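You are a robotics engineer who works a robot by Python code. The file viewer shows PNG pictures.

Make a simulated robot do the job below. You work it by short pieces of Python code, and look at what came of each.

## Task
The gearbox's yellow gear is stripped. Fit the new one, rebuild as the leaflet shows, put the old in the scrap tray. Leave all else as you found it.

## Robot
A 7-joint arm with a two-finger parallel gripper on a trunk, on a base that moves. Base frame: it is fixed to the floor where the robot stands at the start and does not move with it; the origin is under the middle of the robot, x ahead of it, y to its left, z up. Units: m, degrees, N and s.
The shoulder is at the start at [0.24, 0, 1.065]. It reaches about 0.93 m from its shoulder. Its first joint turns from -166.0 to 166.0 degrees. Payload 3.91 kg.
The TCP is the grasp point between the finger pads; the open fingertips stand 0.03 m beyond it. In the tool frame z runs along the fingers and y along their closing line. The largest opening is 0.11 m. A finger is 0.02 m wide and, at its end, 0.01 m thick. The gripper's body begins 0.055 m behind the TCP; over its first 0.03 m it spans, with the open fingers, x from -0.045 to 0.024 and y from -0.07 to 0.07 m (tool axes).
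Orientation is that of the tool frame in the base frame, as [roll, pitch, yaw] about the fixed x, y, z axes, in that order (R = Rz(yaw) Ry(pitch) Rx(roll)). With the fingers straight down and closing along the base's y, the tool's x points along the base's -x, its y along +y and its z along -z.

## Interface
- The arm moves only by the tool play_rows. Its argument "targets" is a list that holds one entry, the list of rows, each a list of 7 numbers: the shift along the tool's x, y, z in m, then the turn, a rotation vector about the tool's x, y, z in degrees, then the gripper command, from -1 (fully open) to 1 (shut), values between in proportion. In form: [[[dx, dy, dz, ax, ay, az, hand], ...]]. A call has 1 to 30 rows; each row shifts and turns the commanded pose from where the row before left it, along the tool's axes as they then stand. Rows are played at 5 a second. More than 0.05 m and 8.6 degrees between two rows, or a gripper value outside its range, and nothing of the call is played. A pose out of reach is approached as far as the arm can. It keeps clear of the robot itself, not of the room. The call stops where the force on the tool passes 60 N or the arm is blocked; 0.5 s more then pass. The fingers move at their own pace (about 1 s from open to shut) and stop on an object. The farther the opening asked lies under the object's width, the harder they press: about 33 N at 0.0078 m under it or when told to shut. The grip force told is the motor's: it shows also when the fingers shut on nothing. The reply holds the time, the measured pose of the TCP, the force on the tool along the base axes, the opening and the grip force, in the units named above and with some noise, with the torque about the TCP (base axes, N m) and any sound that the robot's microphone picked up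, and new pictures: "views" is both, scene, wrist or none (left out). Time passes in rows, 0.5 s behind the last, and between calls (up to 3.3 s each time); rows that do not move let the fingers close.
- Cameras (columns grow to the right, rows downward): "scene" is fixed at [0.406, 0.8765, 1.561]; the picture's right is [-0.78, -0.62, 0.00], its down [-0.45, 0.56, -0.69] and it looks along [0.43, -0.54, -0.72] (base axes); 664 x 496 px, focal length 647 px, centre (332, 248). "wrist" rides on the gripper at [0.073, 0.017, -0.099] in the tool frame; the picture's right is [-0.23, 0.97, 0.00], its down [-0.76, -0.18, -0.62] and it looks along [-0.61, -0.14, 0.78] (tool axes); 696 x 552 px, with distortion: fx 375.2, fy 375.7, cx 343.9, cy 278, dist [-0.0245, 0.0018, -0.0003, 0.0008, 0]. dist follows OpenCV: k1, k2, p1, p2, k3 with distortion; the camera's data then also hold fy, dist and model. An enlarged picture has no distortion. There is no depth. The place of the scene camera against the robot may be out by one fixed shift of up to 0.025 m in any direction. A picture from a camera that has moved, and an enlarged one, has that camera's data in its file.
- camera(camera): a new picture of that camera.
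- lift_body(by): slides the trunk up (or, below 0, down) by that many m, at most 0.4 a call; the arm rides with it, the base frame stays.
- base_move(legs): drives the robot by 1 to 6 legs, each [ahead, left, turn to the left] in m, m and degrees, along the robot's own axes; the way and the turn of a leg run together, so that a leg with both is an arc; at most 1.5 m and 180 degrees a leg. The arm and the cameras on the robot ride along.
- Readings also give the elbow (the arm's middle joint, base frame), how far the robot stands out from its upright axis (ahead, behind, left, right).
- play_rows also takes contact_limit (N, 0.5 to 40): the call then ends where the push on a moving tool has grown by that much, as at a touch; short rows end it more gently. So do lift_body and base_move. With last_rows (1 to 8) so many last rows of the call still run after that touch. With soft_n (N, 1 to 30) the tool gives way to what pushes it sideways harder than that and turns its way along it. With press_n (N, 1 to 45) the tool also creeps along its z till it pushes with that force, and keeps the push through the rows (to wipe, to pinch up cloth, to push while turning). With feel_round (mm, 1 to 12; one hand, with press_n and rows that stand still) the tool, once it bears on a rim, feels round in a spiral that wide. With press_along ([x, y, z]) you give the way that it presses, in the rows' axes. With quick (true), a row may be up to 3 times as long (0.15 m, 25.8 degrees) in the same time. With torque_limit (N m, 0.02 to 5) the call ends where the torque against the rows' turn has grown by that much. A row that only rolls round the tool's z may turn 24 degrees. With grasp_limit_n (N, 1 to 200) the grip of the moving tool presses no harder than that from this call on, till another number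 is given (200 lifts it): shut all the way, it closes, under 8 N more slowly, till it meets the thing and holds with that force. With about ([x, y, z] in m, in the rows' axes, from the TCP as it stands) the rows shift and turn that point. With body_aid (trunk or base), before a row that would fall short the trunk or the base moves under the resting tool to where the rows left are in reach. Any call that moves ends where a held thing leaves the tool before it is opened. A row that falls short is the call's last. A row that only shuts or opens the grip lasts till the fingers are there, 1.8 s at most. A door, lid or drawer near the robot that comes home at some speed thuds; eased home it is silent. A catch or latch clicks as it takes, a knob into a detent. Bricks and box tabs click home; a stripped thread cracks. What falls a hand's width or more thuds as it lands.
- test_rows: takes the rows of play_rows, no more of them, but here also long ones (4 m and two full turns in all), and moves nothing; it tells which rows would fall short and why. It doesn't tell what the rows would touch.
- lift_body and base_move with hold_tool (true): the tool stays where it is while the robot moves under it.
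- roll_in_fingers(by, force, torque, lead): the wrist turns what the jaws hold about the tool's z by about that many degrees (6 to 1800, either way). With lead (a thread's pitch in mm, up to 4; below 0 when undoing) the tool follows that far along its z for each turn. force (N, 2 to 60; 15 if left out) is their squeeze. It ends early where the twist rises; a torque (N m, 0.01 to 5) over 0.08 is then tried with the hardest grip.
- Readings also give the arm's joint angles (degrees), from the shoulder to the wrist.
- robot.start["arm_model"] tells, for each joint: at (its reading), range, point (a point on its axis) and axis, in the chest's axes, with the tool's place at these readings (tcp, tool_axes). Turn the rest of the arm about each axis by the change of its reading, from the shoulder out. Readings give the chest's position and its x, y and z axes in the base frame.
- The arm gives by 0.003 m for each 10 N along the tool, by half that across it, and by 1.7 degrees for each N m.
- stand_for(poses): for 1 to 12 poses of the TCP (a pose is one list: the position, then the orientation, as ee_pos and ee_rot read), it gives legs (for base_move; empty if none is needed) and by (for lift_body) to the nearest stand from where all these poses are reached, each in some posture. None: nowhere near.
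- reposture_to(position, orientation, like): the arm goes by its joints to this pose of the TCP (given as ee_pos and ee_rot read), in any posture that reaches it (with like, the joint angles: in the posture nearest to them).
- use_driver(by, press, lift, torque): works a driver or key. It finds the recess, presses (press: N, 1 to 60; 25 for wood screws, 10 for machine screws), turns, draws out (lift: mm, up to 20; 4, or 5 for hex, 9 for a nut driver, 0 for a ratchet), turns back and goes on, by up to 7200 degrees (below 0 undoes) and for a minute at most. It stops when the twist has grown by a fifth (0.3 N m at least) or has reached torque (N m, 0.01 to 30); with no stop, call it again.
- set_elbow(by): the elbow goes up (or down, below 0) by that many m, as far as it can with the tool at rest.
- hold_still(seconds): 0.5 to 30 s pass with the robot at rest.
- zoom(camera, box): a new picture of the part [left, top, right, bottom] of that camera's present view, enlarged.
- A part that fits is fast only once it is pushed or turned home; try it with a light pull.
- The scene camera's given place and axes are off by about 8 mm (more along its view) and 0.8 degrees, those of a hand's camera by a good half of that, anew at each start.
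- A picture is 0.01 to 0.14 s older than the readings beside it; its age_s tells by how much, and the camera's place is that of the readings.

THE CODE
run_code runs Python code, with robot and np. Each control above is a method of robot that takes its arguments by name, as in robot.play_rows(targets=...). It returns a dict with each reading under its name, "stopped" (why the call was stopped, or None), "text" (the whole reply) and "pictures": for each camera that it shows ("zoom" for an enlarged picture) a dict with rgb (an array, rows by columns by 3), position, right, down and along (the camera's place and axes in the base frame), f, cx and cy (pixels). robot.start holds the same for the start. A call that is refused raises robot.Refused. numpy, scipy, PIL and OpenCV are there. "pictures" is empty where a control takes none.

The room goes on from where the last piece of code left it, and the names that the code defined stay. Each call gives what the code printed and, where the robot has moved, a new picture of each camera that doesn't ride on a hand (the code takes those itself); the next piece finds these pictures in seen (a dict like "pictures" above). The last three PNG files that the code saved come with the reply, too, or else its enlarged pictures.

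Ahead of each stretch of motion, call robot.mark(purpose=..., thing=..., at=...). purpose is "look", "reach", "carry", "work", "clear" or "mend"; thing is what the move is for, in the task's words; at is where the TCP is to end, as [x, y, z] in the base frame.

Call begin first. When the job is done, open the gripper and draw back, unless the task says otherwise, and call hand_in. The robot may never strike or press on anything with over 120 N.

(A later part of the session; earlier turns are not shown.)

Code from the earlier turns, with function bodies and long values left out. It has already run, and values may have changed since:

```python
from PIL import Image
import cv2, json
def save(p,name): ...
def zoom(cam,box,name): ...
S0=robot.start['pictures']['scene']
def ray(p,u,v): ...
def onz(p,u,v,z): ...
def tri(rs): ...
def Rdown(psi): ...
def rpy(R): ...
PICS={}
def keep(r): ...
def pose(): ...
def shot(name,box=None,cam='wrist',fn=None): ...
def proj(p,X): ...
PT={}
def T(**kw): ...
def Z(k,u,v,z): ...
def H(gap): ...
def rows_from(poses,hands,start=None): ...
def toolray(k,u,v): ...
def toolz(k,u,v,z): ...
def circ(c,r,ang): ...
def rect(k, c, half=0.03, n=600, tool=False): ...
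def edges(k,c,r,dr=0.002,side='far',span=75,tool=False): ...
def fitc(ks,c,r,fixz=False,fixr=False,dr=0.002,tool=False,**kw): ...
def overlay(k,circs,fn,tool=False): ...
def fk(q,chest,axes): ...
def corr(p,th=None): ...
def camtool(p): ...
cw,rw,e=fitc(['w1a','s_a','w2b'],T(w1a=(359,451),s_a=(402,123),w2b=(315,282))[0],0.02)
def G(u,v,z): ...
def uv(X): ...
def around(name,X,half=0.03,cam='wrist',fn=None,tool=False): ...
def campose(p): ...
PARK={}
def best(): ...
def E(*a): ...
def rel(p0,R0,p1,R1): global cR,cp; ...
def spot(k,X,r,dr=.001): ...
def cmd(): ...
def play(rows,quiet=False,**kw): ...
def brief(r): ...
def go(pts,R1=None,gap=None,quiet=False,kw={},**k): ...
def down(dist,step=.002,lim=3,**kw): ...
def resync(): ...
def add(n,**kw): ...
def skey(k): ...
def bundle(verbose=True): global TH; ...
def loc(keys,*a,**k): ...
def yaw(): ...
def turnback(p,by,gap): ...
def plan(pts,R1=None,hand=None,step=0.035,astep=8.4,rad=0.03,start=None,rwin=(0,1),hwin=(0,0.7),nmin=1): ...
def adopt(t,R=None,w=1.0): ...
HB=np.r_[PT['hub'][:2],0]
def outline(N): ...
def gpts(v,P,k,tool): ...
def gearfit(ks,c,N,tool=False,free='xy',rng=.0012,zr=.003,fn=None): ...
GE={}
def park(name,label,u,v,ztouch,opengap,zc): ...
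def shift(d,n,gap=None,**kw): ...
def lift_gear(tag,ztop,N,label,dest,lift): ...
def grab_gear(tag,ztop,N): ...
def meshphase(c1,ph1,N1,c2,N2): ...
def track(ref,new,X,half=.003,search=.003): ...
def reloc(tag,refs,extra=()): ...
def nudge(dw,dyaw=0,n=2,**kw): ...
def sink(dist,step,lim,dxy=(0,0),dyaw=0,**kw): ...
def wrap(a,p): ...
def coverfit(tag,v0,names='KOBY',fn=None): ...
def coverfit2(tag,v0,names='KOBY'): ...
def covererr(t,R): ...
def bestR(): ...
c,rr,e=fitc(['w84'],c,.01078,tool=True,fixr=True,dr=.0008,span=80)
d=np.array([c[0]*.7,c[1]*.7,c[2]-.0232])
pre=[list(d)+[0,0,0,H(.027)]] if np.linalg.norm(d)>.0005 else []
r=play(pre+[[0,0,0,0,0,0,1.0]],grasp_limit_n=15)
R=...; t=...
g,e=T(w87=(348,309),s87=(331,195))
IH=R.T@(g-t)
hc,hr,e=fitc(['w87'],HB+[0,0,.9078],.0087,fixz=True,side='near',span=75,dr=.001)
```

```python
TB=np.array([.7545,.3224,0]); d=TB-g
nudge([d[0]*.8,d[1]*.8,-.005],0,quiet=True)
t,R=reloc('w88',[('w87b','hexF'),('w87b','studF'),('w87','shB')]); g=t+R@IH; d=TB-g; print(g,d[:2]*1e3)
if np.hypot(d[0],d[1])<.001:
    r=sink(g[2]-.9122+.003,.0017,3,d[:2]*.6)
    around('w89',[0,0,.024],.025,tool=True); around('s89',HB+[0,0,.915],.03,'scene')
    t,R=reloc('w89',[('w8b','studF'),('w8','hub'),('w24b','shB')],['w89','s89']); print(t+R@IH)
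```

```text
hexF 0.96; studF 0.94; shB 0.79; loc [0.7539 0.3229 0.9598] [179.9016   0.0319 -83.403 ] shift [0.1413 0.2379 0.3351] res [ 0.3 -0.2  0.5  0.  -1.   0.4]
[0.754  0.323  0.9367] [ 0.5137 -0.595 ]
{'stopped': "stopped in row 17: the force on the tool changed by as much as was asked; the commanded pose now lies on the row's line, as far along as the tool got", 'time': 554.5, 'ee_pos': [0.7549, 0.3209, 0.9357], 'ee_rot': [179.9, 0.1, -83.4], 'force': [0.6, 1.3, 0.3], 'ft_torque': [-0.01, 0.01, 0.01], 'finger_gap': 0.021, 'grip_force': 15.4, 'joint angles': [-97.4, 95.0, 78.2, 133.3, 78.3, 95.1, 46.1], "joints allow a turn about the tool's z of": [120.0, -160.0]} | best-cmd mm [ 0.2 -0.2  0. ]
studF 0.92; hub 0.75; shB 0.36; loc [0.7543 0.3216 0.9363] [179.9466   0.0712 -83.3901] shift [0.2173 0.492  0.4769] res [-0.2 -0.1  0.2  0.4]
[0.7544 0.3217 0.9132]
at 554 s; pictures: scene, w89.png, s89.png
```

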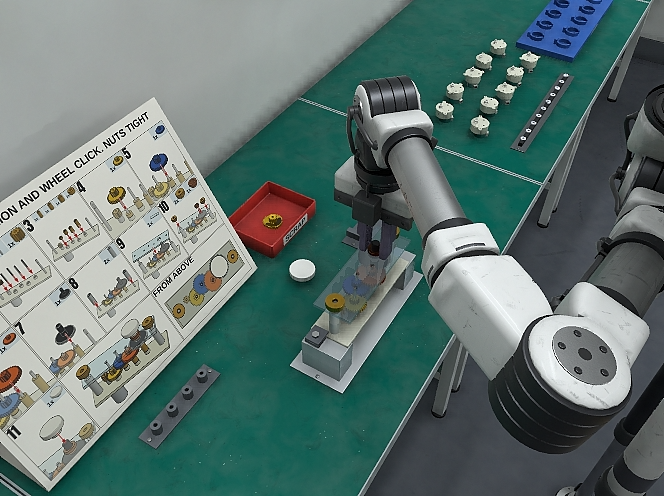

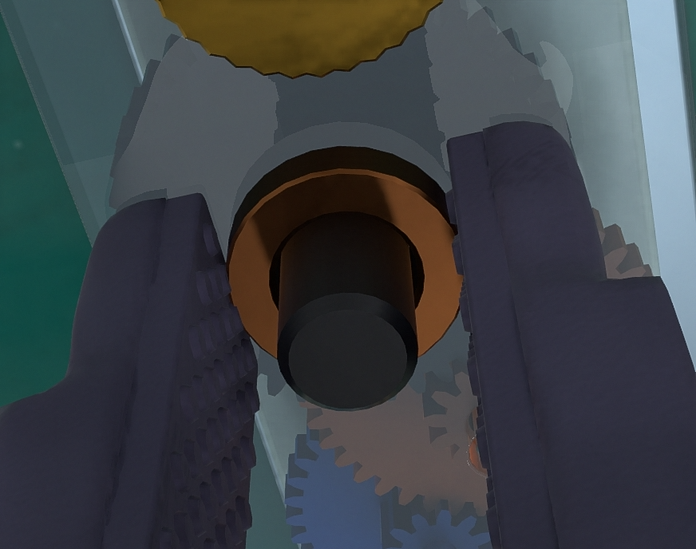

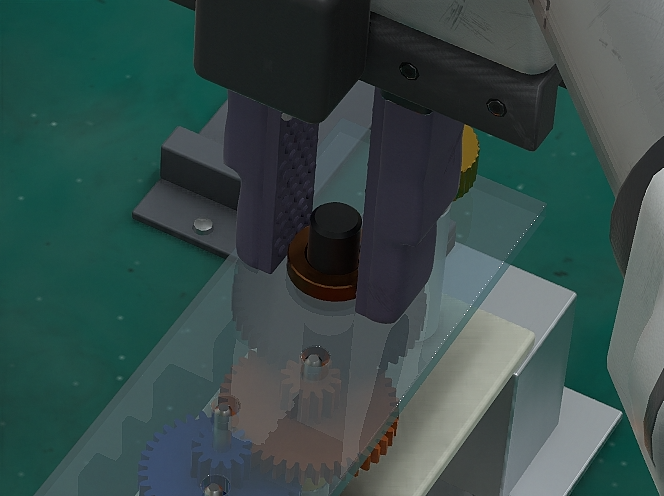

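```python
adopt(t,None,.5)
robot.mark(purpose='clear',thing='brown bush',at=list(HB+[0,0,.97]))
play([[0,0,0,0,0,0,H(.034)]],quiet=True)
around('w90',[0,0,.024],.025,tool=True); around('s90',HB+[0,0,.915],.03,'scene',fn=False)
a=rect('s7',HB+[0,0,.9122],.02,400); b=rect('s90',HB+[0,0,.9122],.02,400); Image.fromarray(np.hstack([a,b])).save('o1.png')
p=PICS['wpark_wheel']; PW=np.r_[PARK['wheel'][:2],0]
robot.mark(purpose='reach',thing='white wheel',at=list(PW+[0,0,.833]))
t,R=cmd()
go([np.r_[t[:2],0.976],PW+[0,0,.976],PW+[0,0,.851]],gap=.056,rad=0.022,hwin=(.15,.6))
around('w91',[0,0,.035],.03,tool=True); zt=best()[0][2]
print(fitc(['wpark_wheel'],[0,0,.0164],.02,tool=True,fixr=True,span=65))
c,rr,e=fitc(['w91'],[0,0,zt-.8177],.02,tool=True,fixz=True,dr=.003,span=65); print(c,rr,e); c,rr,e=fitc(['w91'],c,.02,tool=True,fixr=True,dr=.001,span=65); print(c,rr,e)
```

```text
{'stopped': None, 'time': 558.1, 'ee_pos': [0.8656, 0.3528, 0.8493], 'ee_rot': [179.8, 0.1, -83.4], 'force': [0.0, 0.4, 0.0], 'ft_torque': [-0.03, -0.03, 0.02], 'finger_gap': 0.0569, 'grip_force': 0.2, 'joint angles': [-83.3, 90.5, 91.6, 113.5, 90.1, 88.5, 52.9], "joints allow a turn about the tool's z of": [110.0, -220.0]} | best-cmd mm [-0.1  0.7 -2.1]
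(array([-0.0002, -0.0002,  0.0158]), 0.02, 0.021)
[ 0.001  -0.0011  0.0312] 0.02001 0.017
[ 0.0011 -0.0011  0.0311] 0.02 0.019
at 558 s; pictures: scene, w90.png, o1.png, w91.png
```

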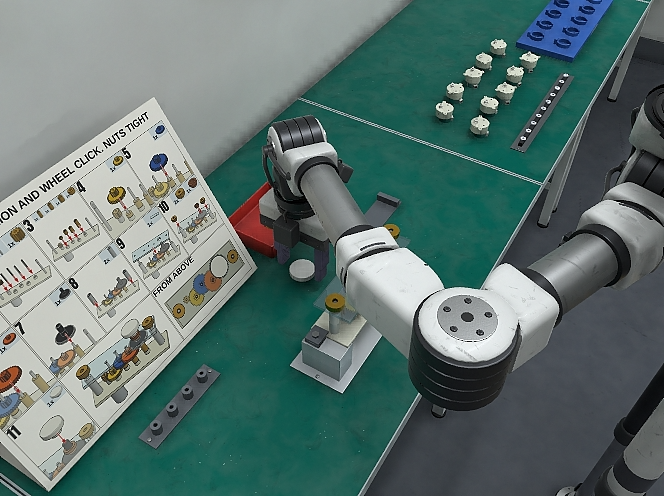

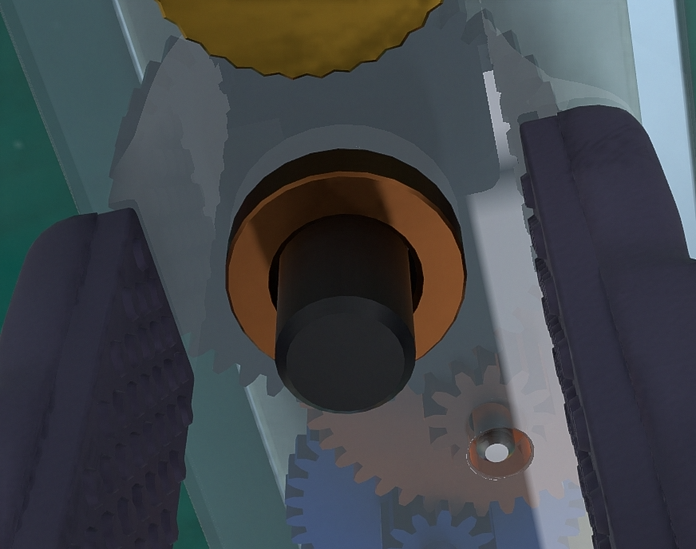

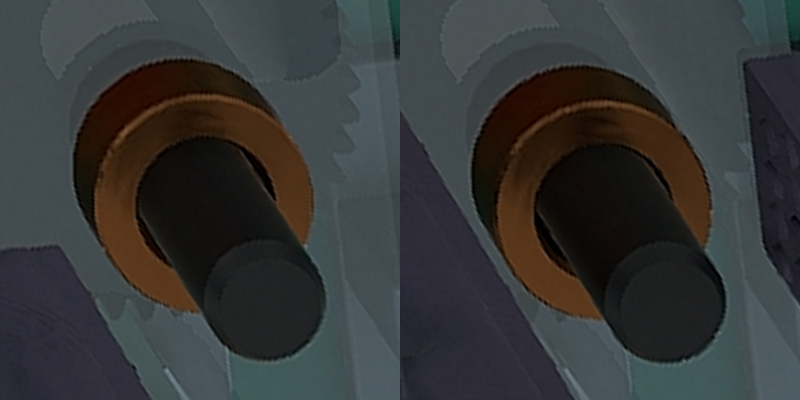

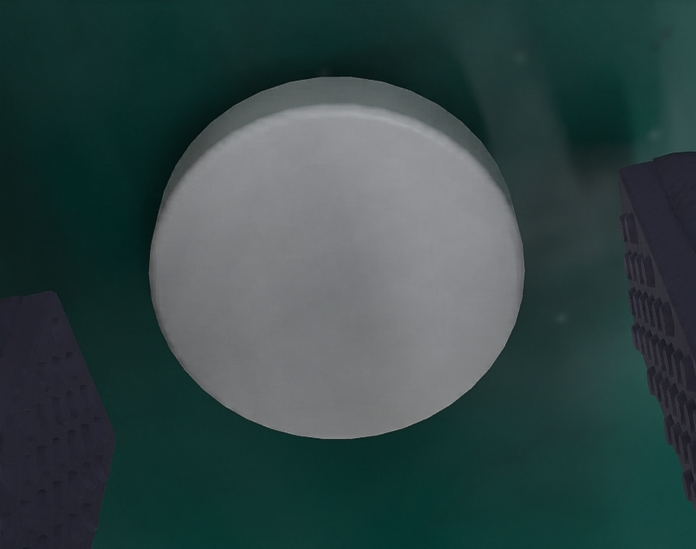

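```python
shift([c[0]*.8,c[1]*.8,c[2]-.0156],3,.05,quiet=True)
around('w92',[0,0,.022],.035,tool=True,fn=False)
c,rr,e=fitc(['w92'],[0,0,.0156],.02,tool=True,fixr=True,span=65); print(c,rr,e); assert e<.06
pre=[[c[0]*.7,c[1]*.7,0,0,0,0,H(.046)]] if np.hypot(c[0],c[1])>.0007 else []
r=play(pre+[[0,0,0,0,0,0,1.0]],grasp_limit_n=200); assert .036<r['finger_gap']<.041
adopt(best()[0],bestR(),.7)
robot.mark(purpose='carry',thing='white wheel',at=list(HB+[0,0,.948]))
t,R=cmd()
rows=[[0,0,-d,0,0,0,1.0] for d in (.002,.004)]
rows+=plan([np.r_[t[:2],0.98],HB+[0,0,.98],HB+[0,0,.964]],rad=0.025,step=.025,start=(t+R@[0,0,-.006],R),rwin=(.2,.85))
play(rows)
around('w93',[0,0,.022],.035,tool=True); around('s93',HB+[0,0,.93],.03,'scene')
t,R=reloc('w93',[('w87b','hexF'),('w87b','studF'),('w24b','mot')],['w93','s93'])
IH,rr,e=fitc(['w93'],[0,0,.0158],.02,tool=True,fixr=True,span=65); g=t+R@IH; d=PT['hub']-g; print(IH,e,g,d*1e3)
```

```text
[ 0.0002 -0.0003  0.0156] 0.02 0.024
{'stopped': None, 'time': 559.6, 'ee_pos': [0.8669, 0.3521, 0.8341], 'ee_rot': [179.8, 0.1, -83.4], 'force': [-0.7, -1.2, 0.1], 'mean force': [-0.19, -0.17, -0.03], 'ft_torque': [0.01, 0.02, 0.01], 'finger_gap': 0.0382, 'grip_force': 32.8, 'joint angles': [-83.0, 89.5, 93.3, 113.3, 91.8, 87.3, 52.8], "joints allow a turn about the tool's z of": [120.0, -220.0]} | best-cmd mm [-0.3 -0.1 -1.7]
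{'stopped': None, 'time': 563.4, 'ee_pos': [0.7544, 0.3229, 0.964], 'ee_rot': [-180.0, 0.2, -82.9], 'force': [0.4, 0.8, 0.1], 'ft_torque': [0.01, -0.03, -0.01], 'finger_gap': 0.0382, 'grip_force': 32.7, 'joint angles': [-97.3, 97.0, 74.4, 132.0, 74.4, 96.9, 46.0], "joints allow a turn about the tool's z of": [130.0, -110.0]} | best-cmd mm [-0.8 -0.3 -0.3]
hexF 0.96; studF 0.95; mot 0.64; loc [0.7541 0.3228 0.9636] [179.9925   0.1887 -82.8735] shift [ 0.3365  0.2628 -0.0894] res [-0.1 -0.1 -0.2  0.4  0.2 -0.3]
[-0.0001 -0.0003  0.0148] 0.028 [0.7543 0.323  0.9489] [  0.1705  -0.1302 -24.3488]
at 563 s; pictures: scene, w93.png, s93.png
```

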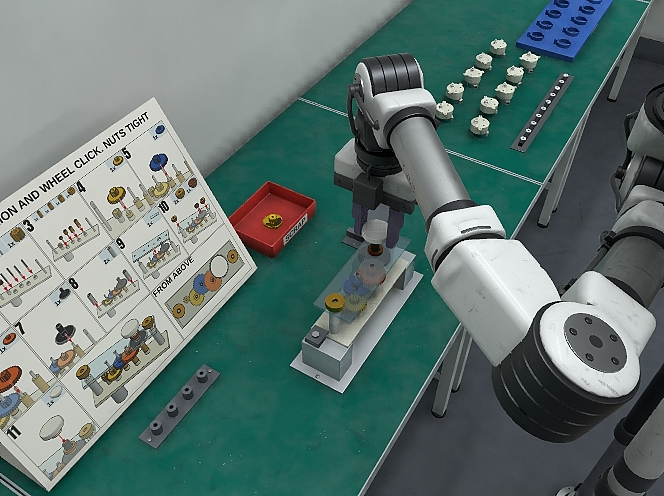

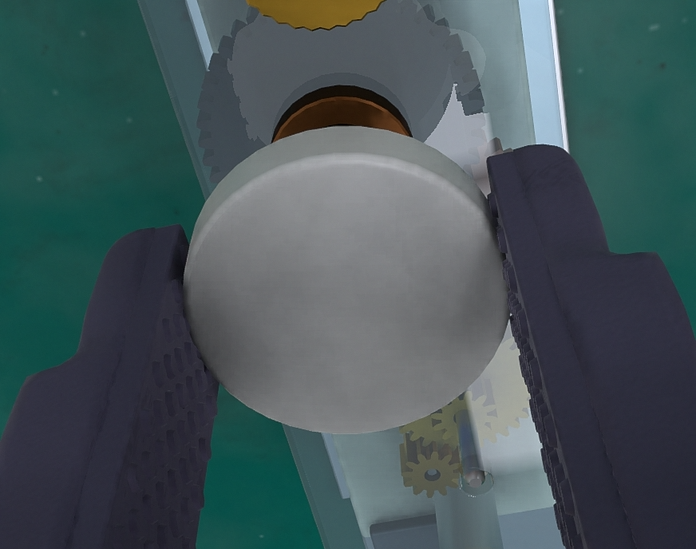

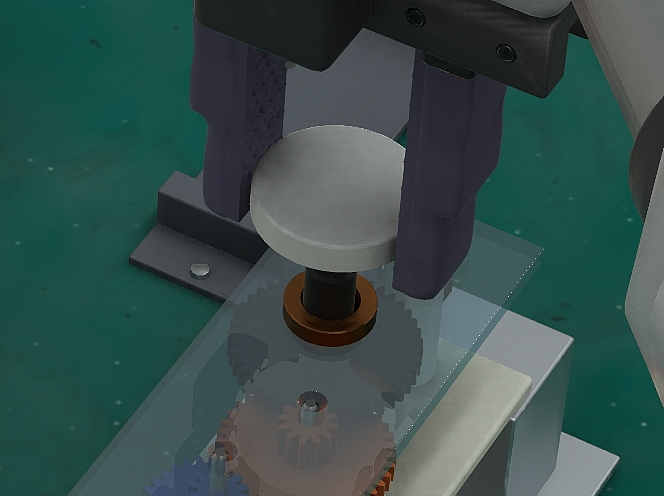

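```python
cw0=fitc(['w1a','s_a','w2b'],cw,.02)[0]; print('wheel at start',cw0)
r=sink(g[2]-.9325+.002,.0017,4,d[:2]*.6)
def wheelnow(tag):
    around('w'+tag,[0,0,.022],.035,tool=True); around('s'+tag,HB+[0,0,.93],.03,'scene')
    t,R=reloc('w'+tag,[('w87b','hexF'),('w3b','studF'),('w3c','mot')],['w'+tag,'s'+tag])
    ih=fitc(['w'+tag],IH,.02,tool=True,fixr=True,span=65)[0]; print(ih,t+R@ih,'scene',fitc(['s'+tag],cw0,.02,fixz=True,span=30,dr=.004),'start',fitc(['s_a'],cw0,.02,fixz=True,span=30))
wheelnow('94')
```

```text
wheel at start [0.7549 0.3225 0.9324]
{'stopped': "stopped in row 11: the force on the tool changed by as much as was asked; the commanded pose now lies on the row's line, as far along as the tool got", 'time': 566.4, 'ee_pos': [0.7544, 0.3233, 0.947], 'ee_rot': [-180.0, 0.2, -82.9], 'force': [-0.1, -0.1, 0.7], 'ft_torque': [0.01, 0.02, -0.02], 'finger_gap': 0.0382, 'grip_force': 32.5, 'joint angles': [-97.4, 95.8, 76.8, 132.8, 76.8, 95.7, 45.9], "joints allow a turn about the tool's z of": [120.0, -140.0], 'heard': 'snap'} | best-cmd mm [-0.6  0.6  0. ]
hexF 0.96; studF 0.92; mot 0.9; loc [0.7545 0.3232 0.9464] [179.9547   0.1353 -82.9193] shift [ 0.4599 -0.1952 -0.1853] res [-0.1  0.1 -0.2 -0.1  0.1 -0.1]
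[-0.0001 -0.0003  0.0147] [0.7547 0.3233 0.9316] scene (array([0.7548, 0.323 , 0.9324]), 0.02004, 0.043) start (array([0.7543, 0.3234, 0.9324]), 0.02072, 0.069)
at 566 s; pictures: scene, w94.png, s94.png
```

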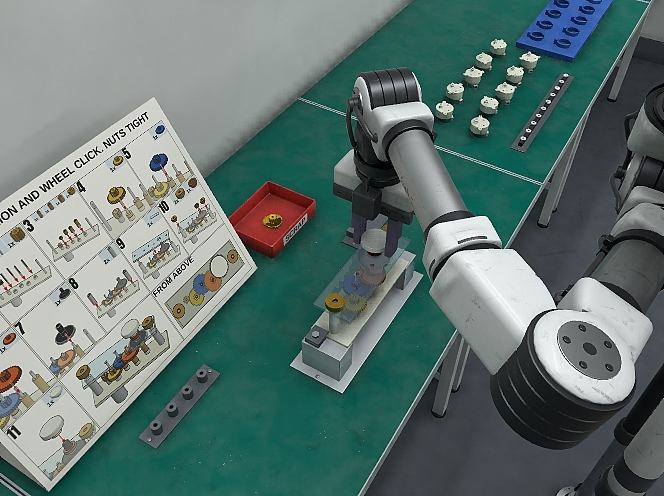

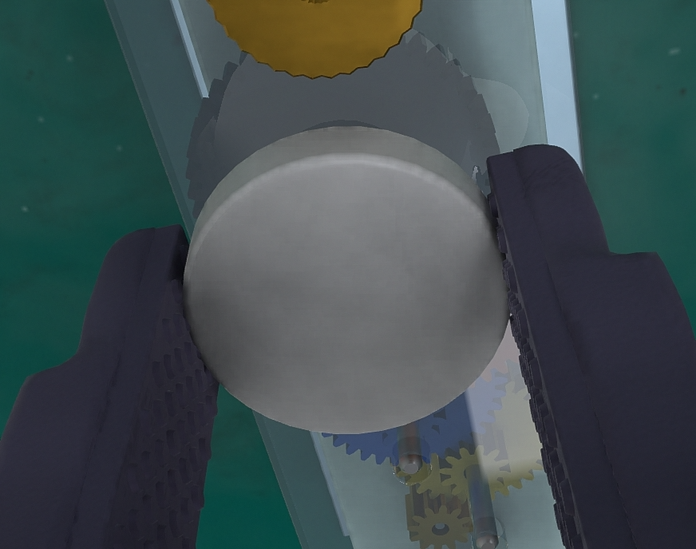

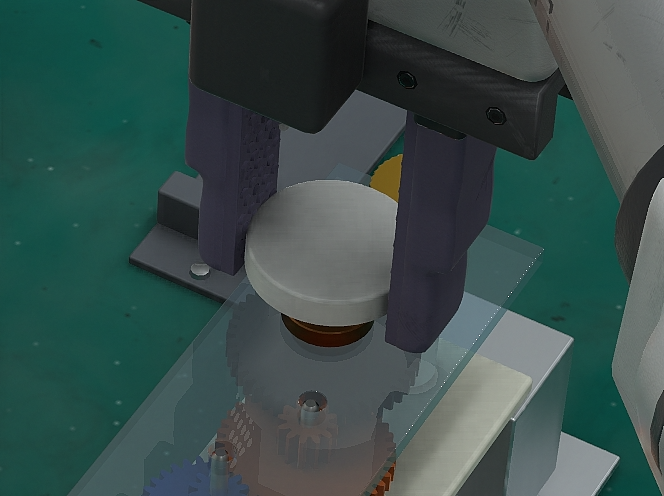

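```python
robot.mark(purpose='work',thing='white wheel',at=list(HB+[0,0,.9485]))
r=play([[0,0,-.0005,0,0,0,1.0]]*4,contact_limit=2.5)
around('w95',[0,0,.022],.035,tool=True); around('s95',HB+[0,0,.93],.03,'scene')
for k in ('94','95'): print(gearfit(['s'+k],GE['K'][0],44,free='z'),gearfit(['w'+k],[0,0,.048],44,tool=True))
```

```text
{'stopped': None, 'time': 567.7, 'ee_pos': [0.7547, 0.3235, 0.9492], 'ee_rot': [-180.0, 0.3, -82.9], 'force': [0.6, 0.1, -0.7], 'ft_torque': [0.0, 0.02, 0.0], 'finger_gap': 0.0382, 'grip_force': 33.1, 'joint angles': [-97.4, 95.9, 76.5, 132.7, 76.6, 95.8, 45.9], "joints allow a turn about the tool's z of": [120.0, -140.0]} | best-cmd mm [-0.3  0.6 -0.2]
(array([0.7548, 0.3227, 0.8998]), 8.02, 0.507) (array([ 0.0015, -0.0004,  0.048 ]), 3.36, 0.544)
(array([0.7548, 0.3227, 0.8958]), 4.48, 0.53) (array([ 0.0015, -0.0004,  0.048 ]), 3.1, 0.55)
at 568 s; pictures: scene, w95.png, s95.png
```

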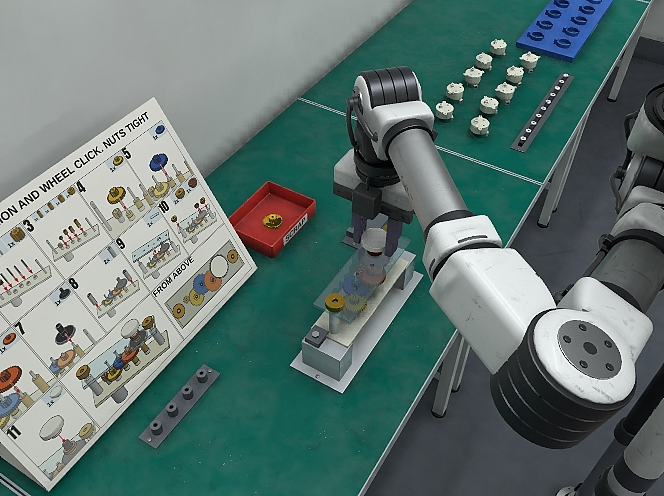

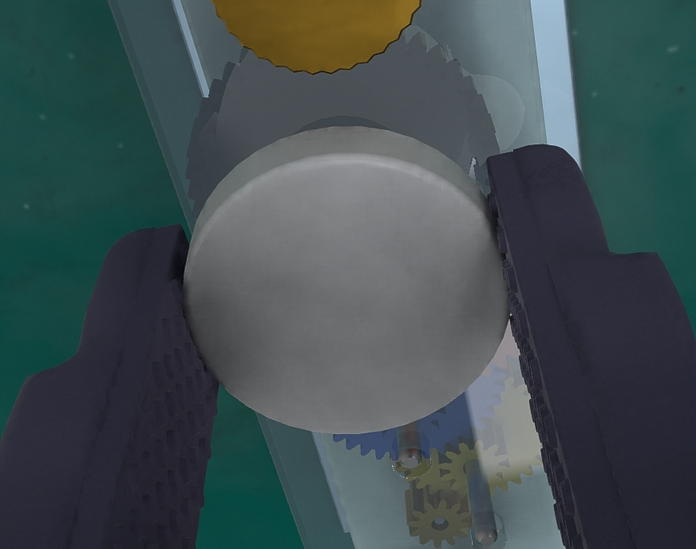

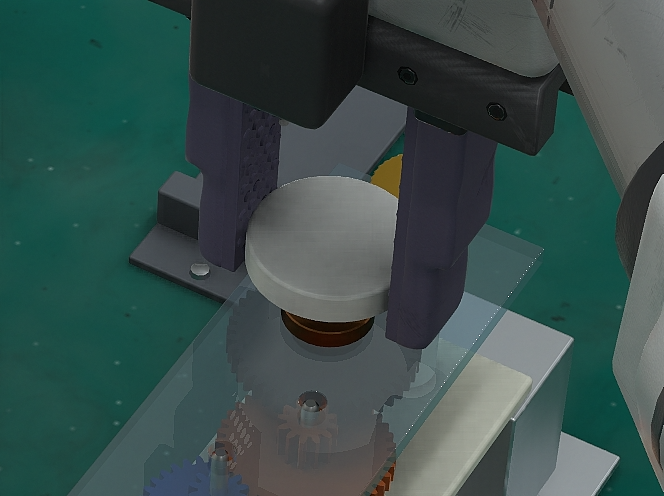

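```python
def enh(k,box,s=4):
    a=np.asarray(PICS[k]['rgb']).astype(float)[box[1]:box[3],box[0]:box[2]]; a=np.clip((a-50)*4,0,255).astype(np.uint8); return cv2.resize(a,None,fx=s,fy=s,interpolation=cv2.INTER_CUBIC)
Image.fromarray(np.hstack([enh(k,(340,330,440,440)) for k in('s94','s95')])).save('o1.png')
Image.fromarray(np.hstack([enh(k,(170,40,270,200),3) for k in('w94','w95')])).save('o2.png')
```

```text
at 568 s; pictures: o1.png, o2.png
```

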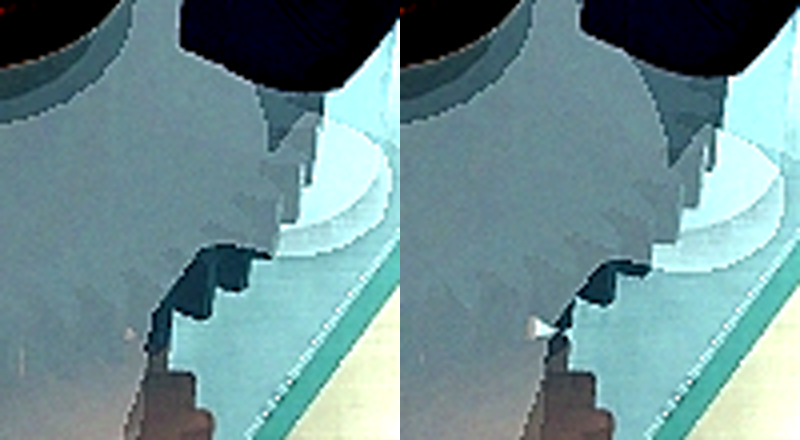

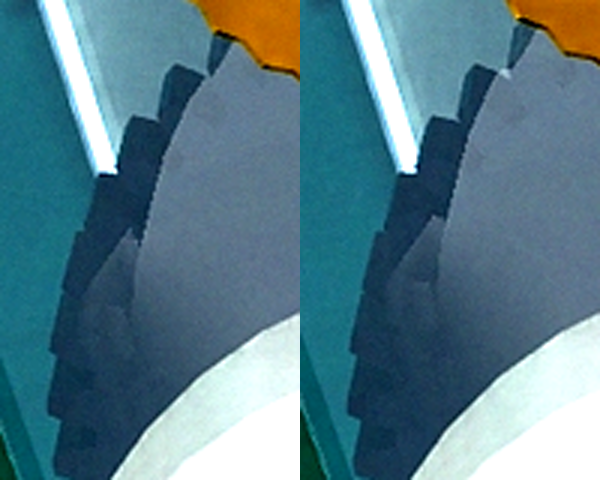

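```python
r=play([[0,0,.0008,0,0,0,1.0]]*6,contact_limit=5)
END=G(.115,-.06,1.05)
robot.mark(purpose='clear',thing='white wheel',at=list(END))
play([[0,0,0,0,0,0,H(.06)]],quiet=True)
t,R=cmd(); go([np.r_[t[:2],1.02],END],gap=.11,hwin=(.3,.9),rad=.03)
shot('w96f',fn=False); around('w96',G(.076,0,.9),.095); shot('s96a',[300,215,425,309],'scene'); shot('s96b',[290,270,415,364],'scene');
```

```text
{'stopped': "stopped in row 6: the force on the tool changed by as much as was asked; the commanded pose now lies on the row's line, as far along as the tool got", 'time': 569.5, 'ee_pos': [0.7537, 0.3237, 0.9482], 'ee_rot': [-180.0, 0.2, -82.9], 'force': [0.1, 0.4, -1.1], 'ft_torque': [-0.01, 0.04, 0.03], 'finger_gap': 0.0382, 'grip_force': 32.8, 'joint angles': [-97.4, 95.8, 76.8, 132.8, 76.8, 95.7, 45.9], "joints allow a turn about the tool's z of": [120.0, -140.0]} | best-cmd mm [-0.7  0.2  0. ]
{'stopped': None, 'time': 571.8, 'ee_pos': [0.6914, 0.3141, 1.0498], 'ee_rot': [-179.7, 0.2, -82.9], 'force': [0.2, -0.4, -0.7], 'ft_torque': [0.02, 0.01, -0.03], 'finger_gap': 0.11, 'grip_force': 0.0, 'joint angles': [-107.3, 103.7, 58.6, 135.0, 58.0, 100.9, 48.0], "joints allow a turn about the tool's z of": [130.0, -30.0]} | best-cmd mm [ 0.8 -1.  -1.4]
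at 572 s; pictures: scene, w96.png, s96a.png, s96b.png
```

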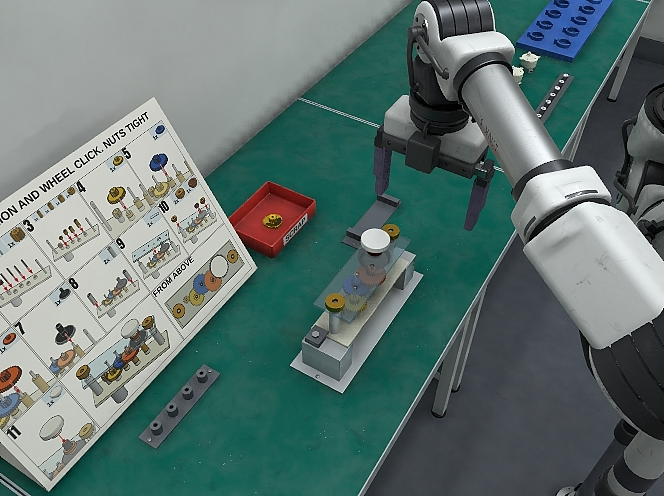

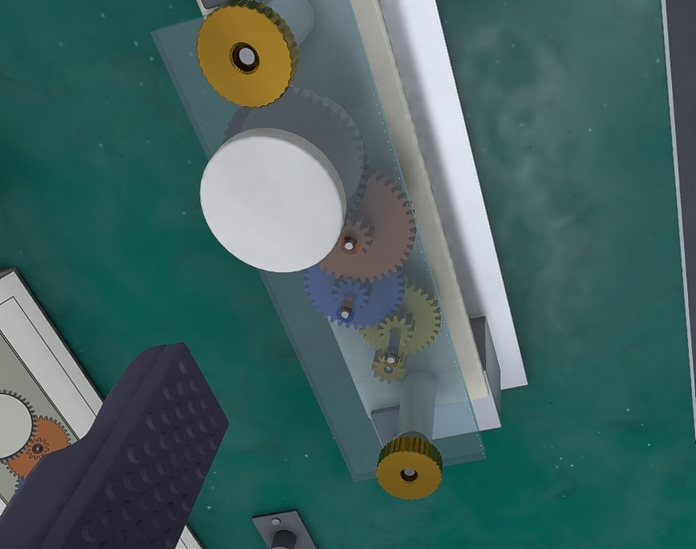

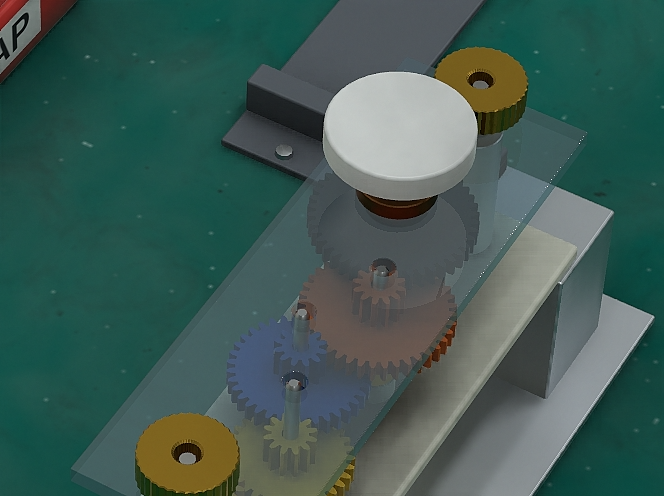

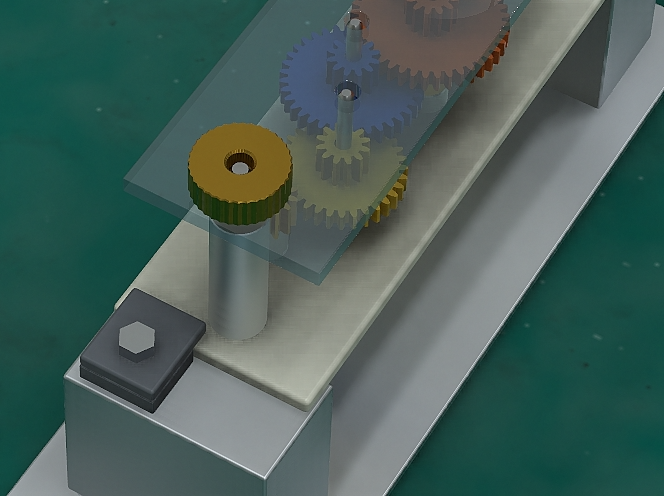

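```python
t,R=loc(['w96'],[('w96','studF',(247,56)),('w96','shO',(348.5,246)),('w96','shB',(345,314)),('w96','shY',(391,360)),('w96','studN',(409.5,472))])
for n,N in (('Y',32),('Yp',12),('B',36),('O',40),('K',44)): print(n,GE[n][0][2].round(4),gearfit(['w96','s96a' if n in 'OK' else 's96b'],GE[n][0],N,free='xyz',rng=0,zr=.001))
s=shot('s_end',cam='scene',fn=False)
d=np.abs(cv2.GaussianBlur(np.asarray(s['rgb']).astype(np.float32),(0,0),1)-cv2.GaussianBlur(np.asarray(S0['rgb']).astype(np.float32),(0,0),1)).max(-1)
Image.fromarray(np.clip(d*4,0,255).astype(np.uint8)).save('diff.png'); shot('s_tray',[215,170,335,262],'scene');
```

```text
loc [0.6914 0.3155 1.0487] [-179.7049    0.1571  -82.9187] shift [0.5287 1.2728 0.0606] res [-0.4  0.3  0.8  0.1 -0.2  0.7 -0.2  0.1 -0.1 -0.8]
Y 0.8781 (array([0.7365, 0.3925, 0.878 ]), 2.92, 0.812)
Yp 0.8871 (array([0.7366, 0.3926, 0.887 ]), 19.69, 0.929)
B 0.8851 (array([0.7488, 0.3722, 0.885 ]), 0.3, 0.745)
O 0.892 (array([0.742 , 0.3474, 0.8919]), 5.29, 0.752)
K 0.8989 (array([0.755 , 0.3226, 0.8988]), 6.25, 0.545)
at 572 s; pictures: diff.png, s_tray.png
```

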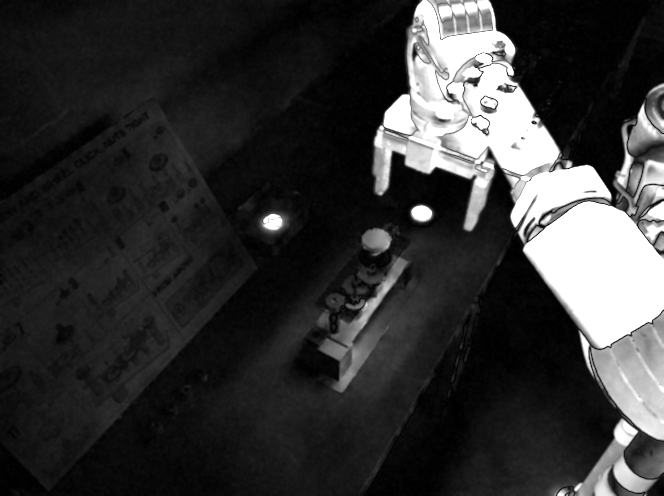

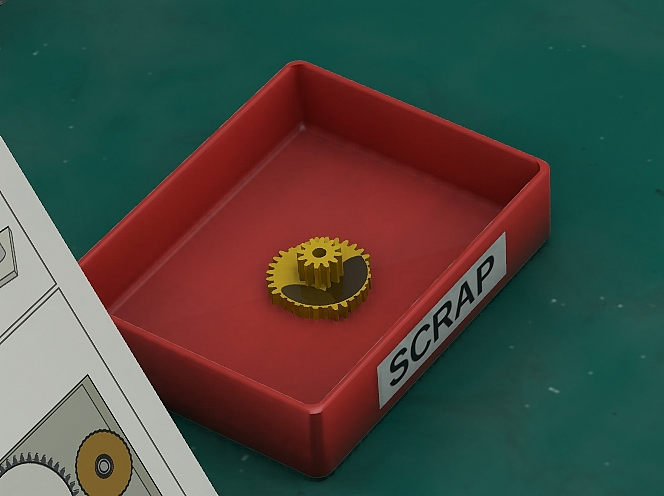

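Request:
hand_in()

```text
Handed in.
```

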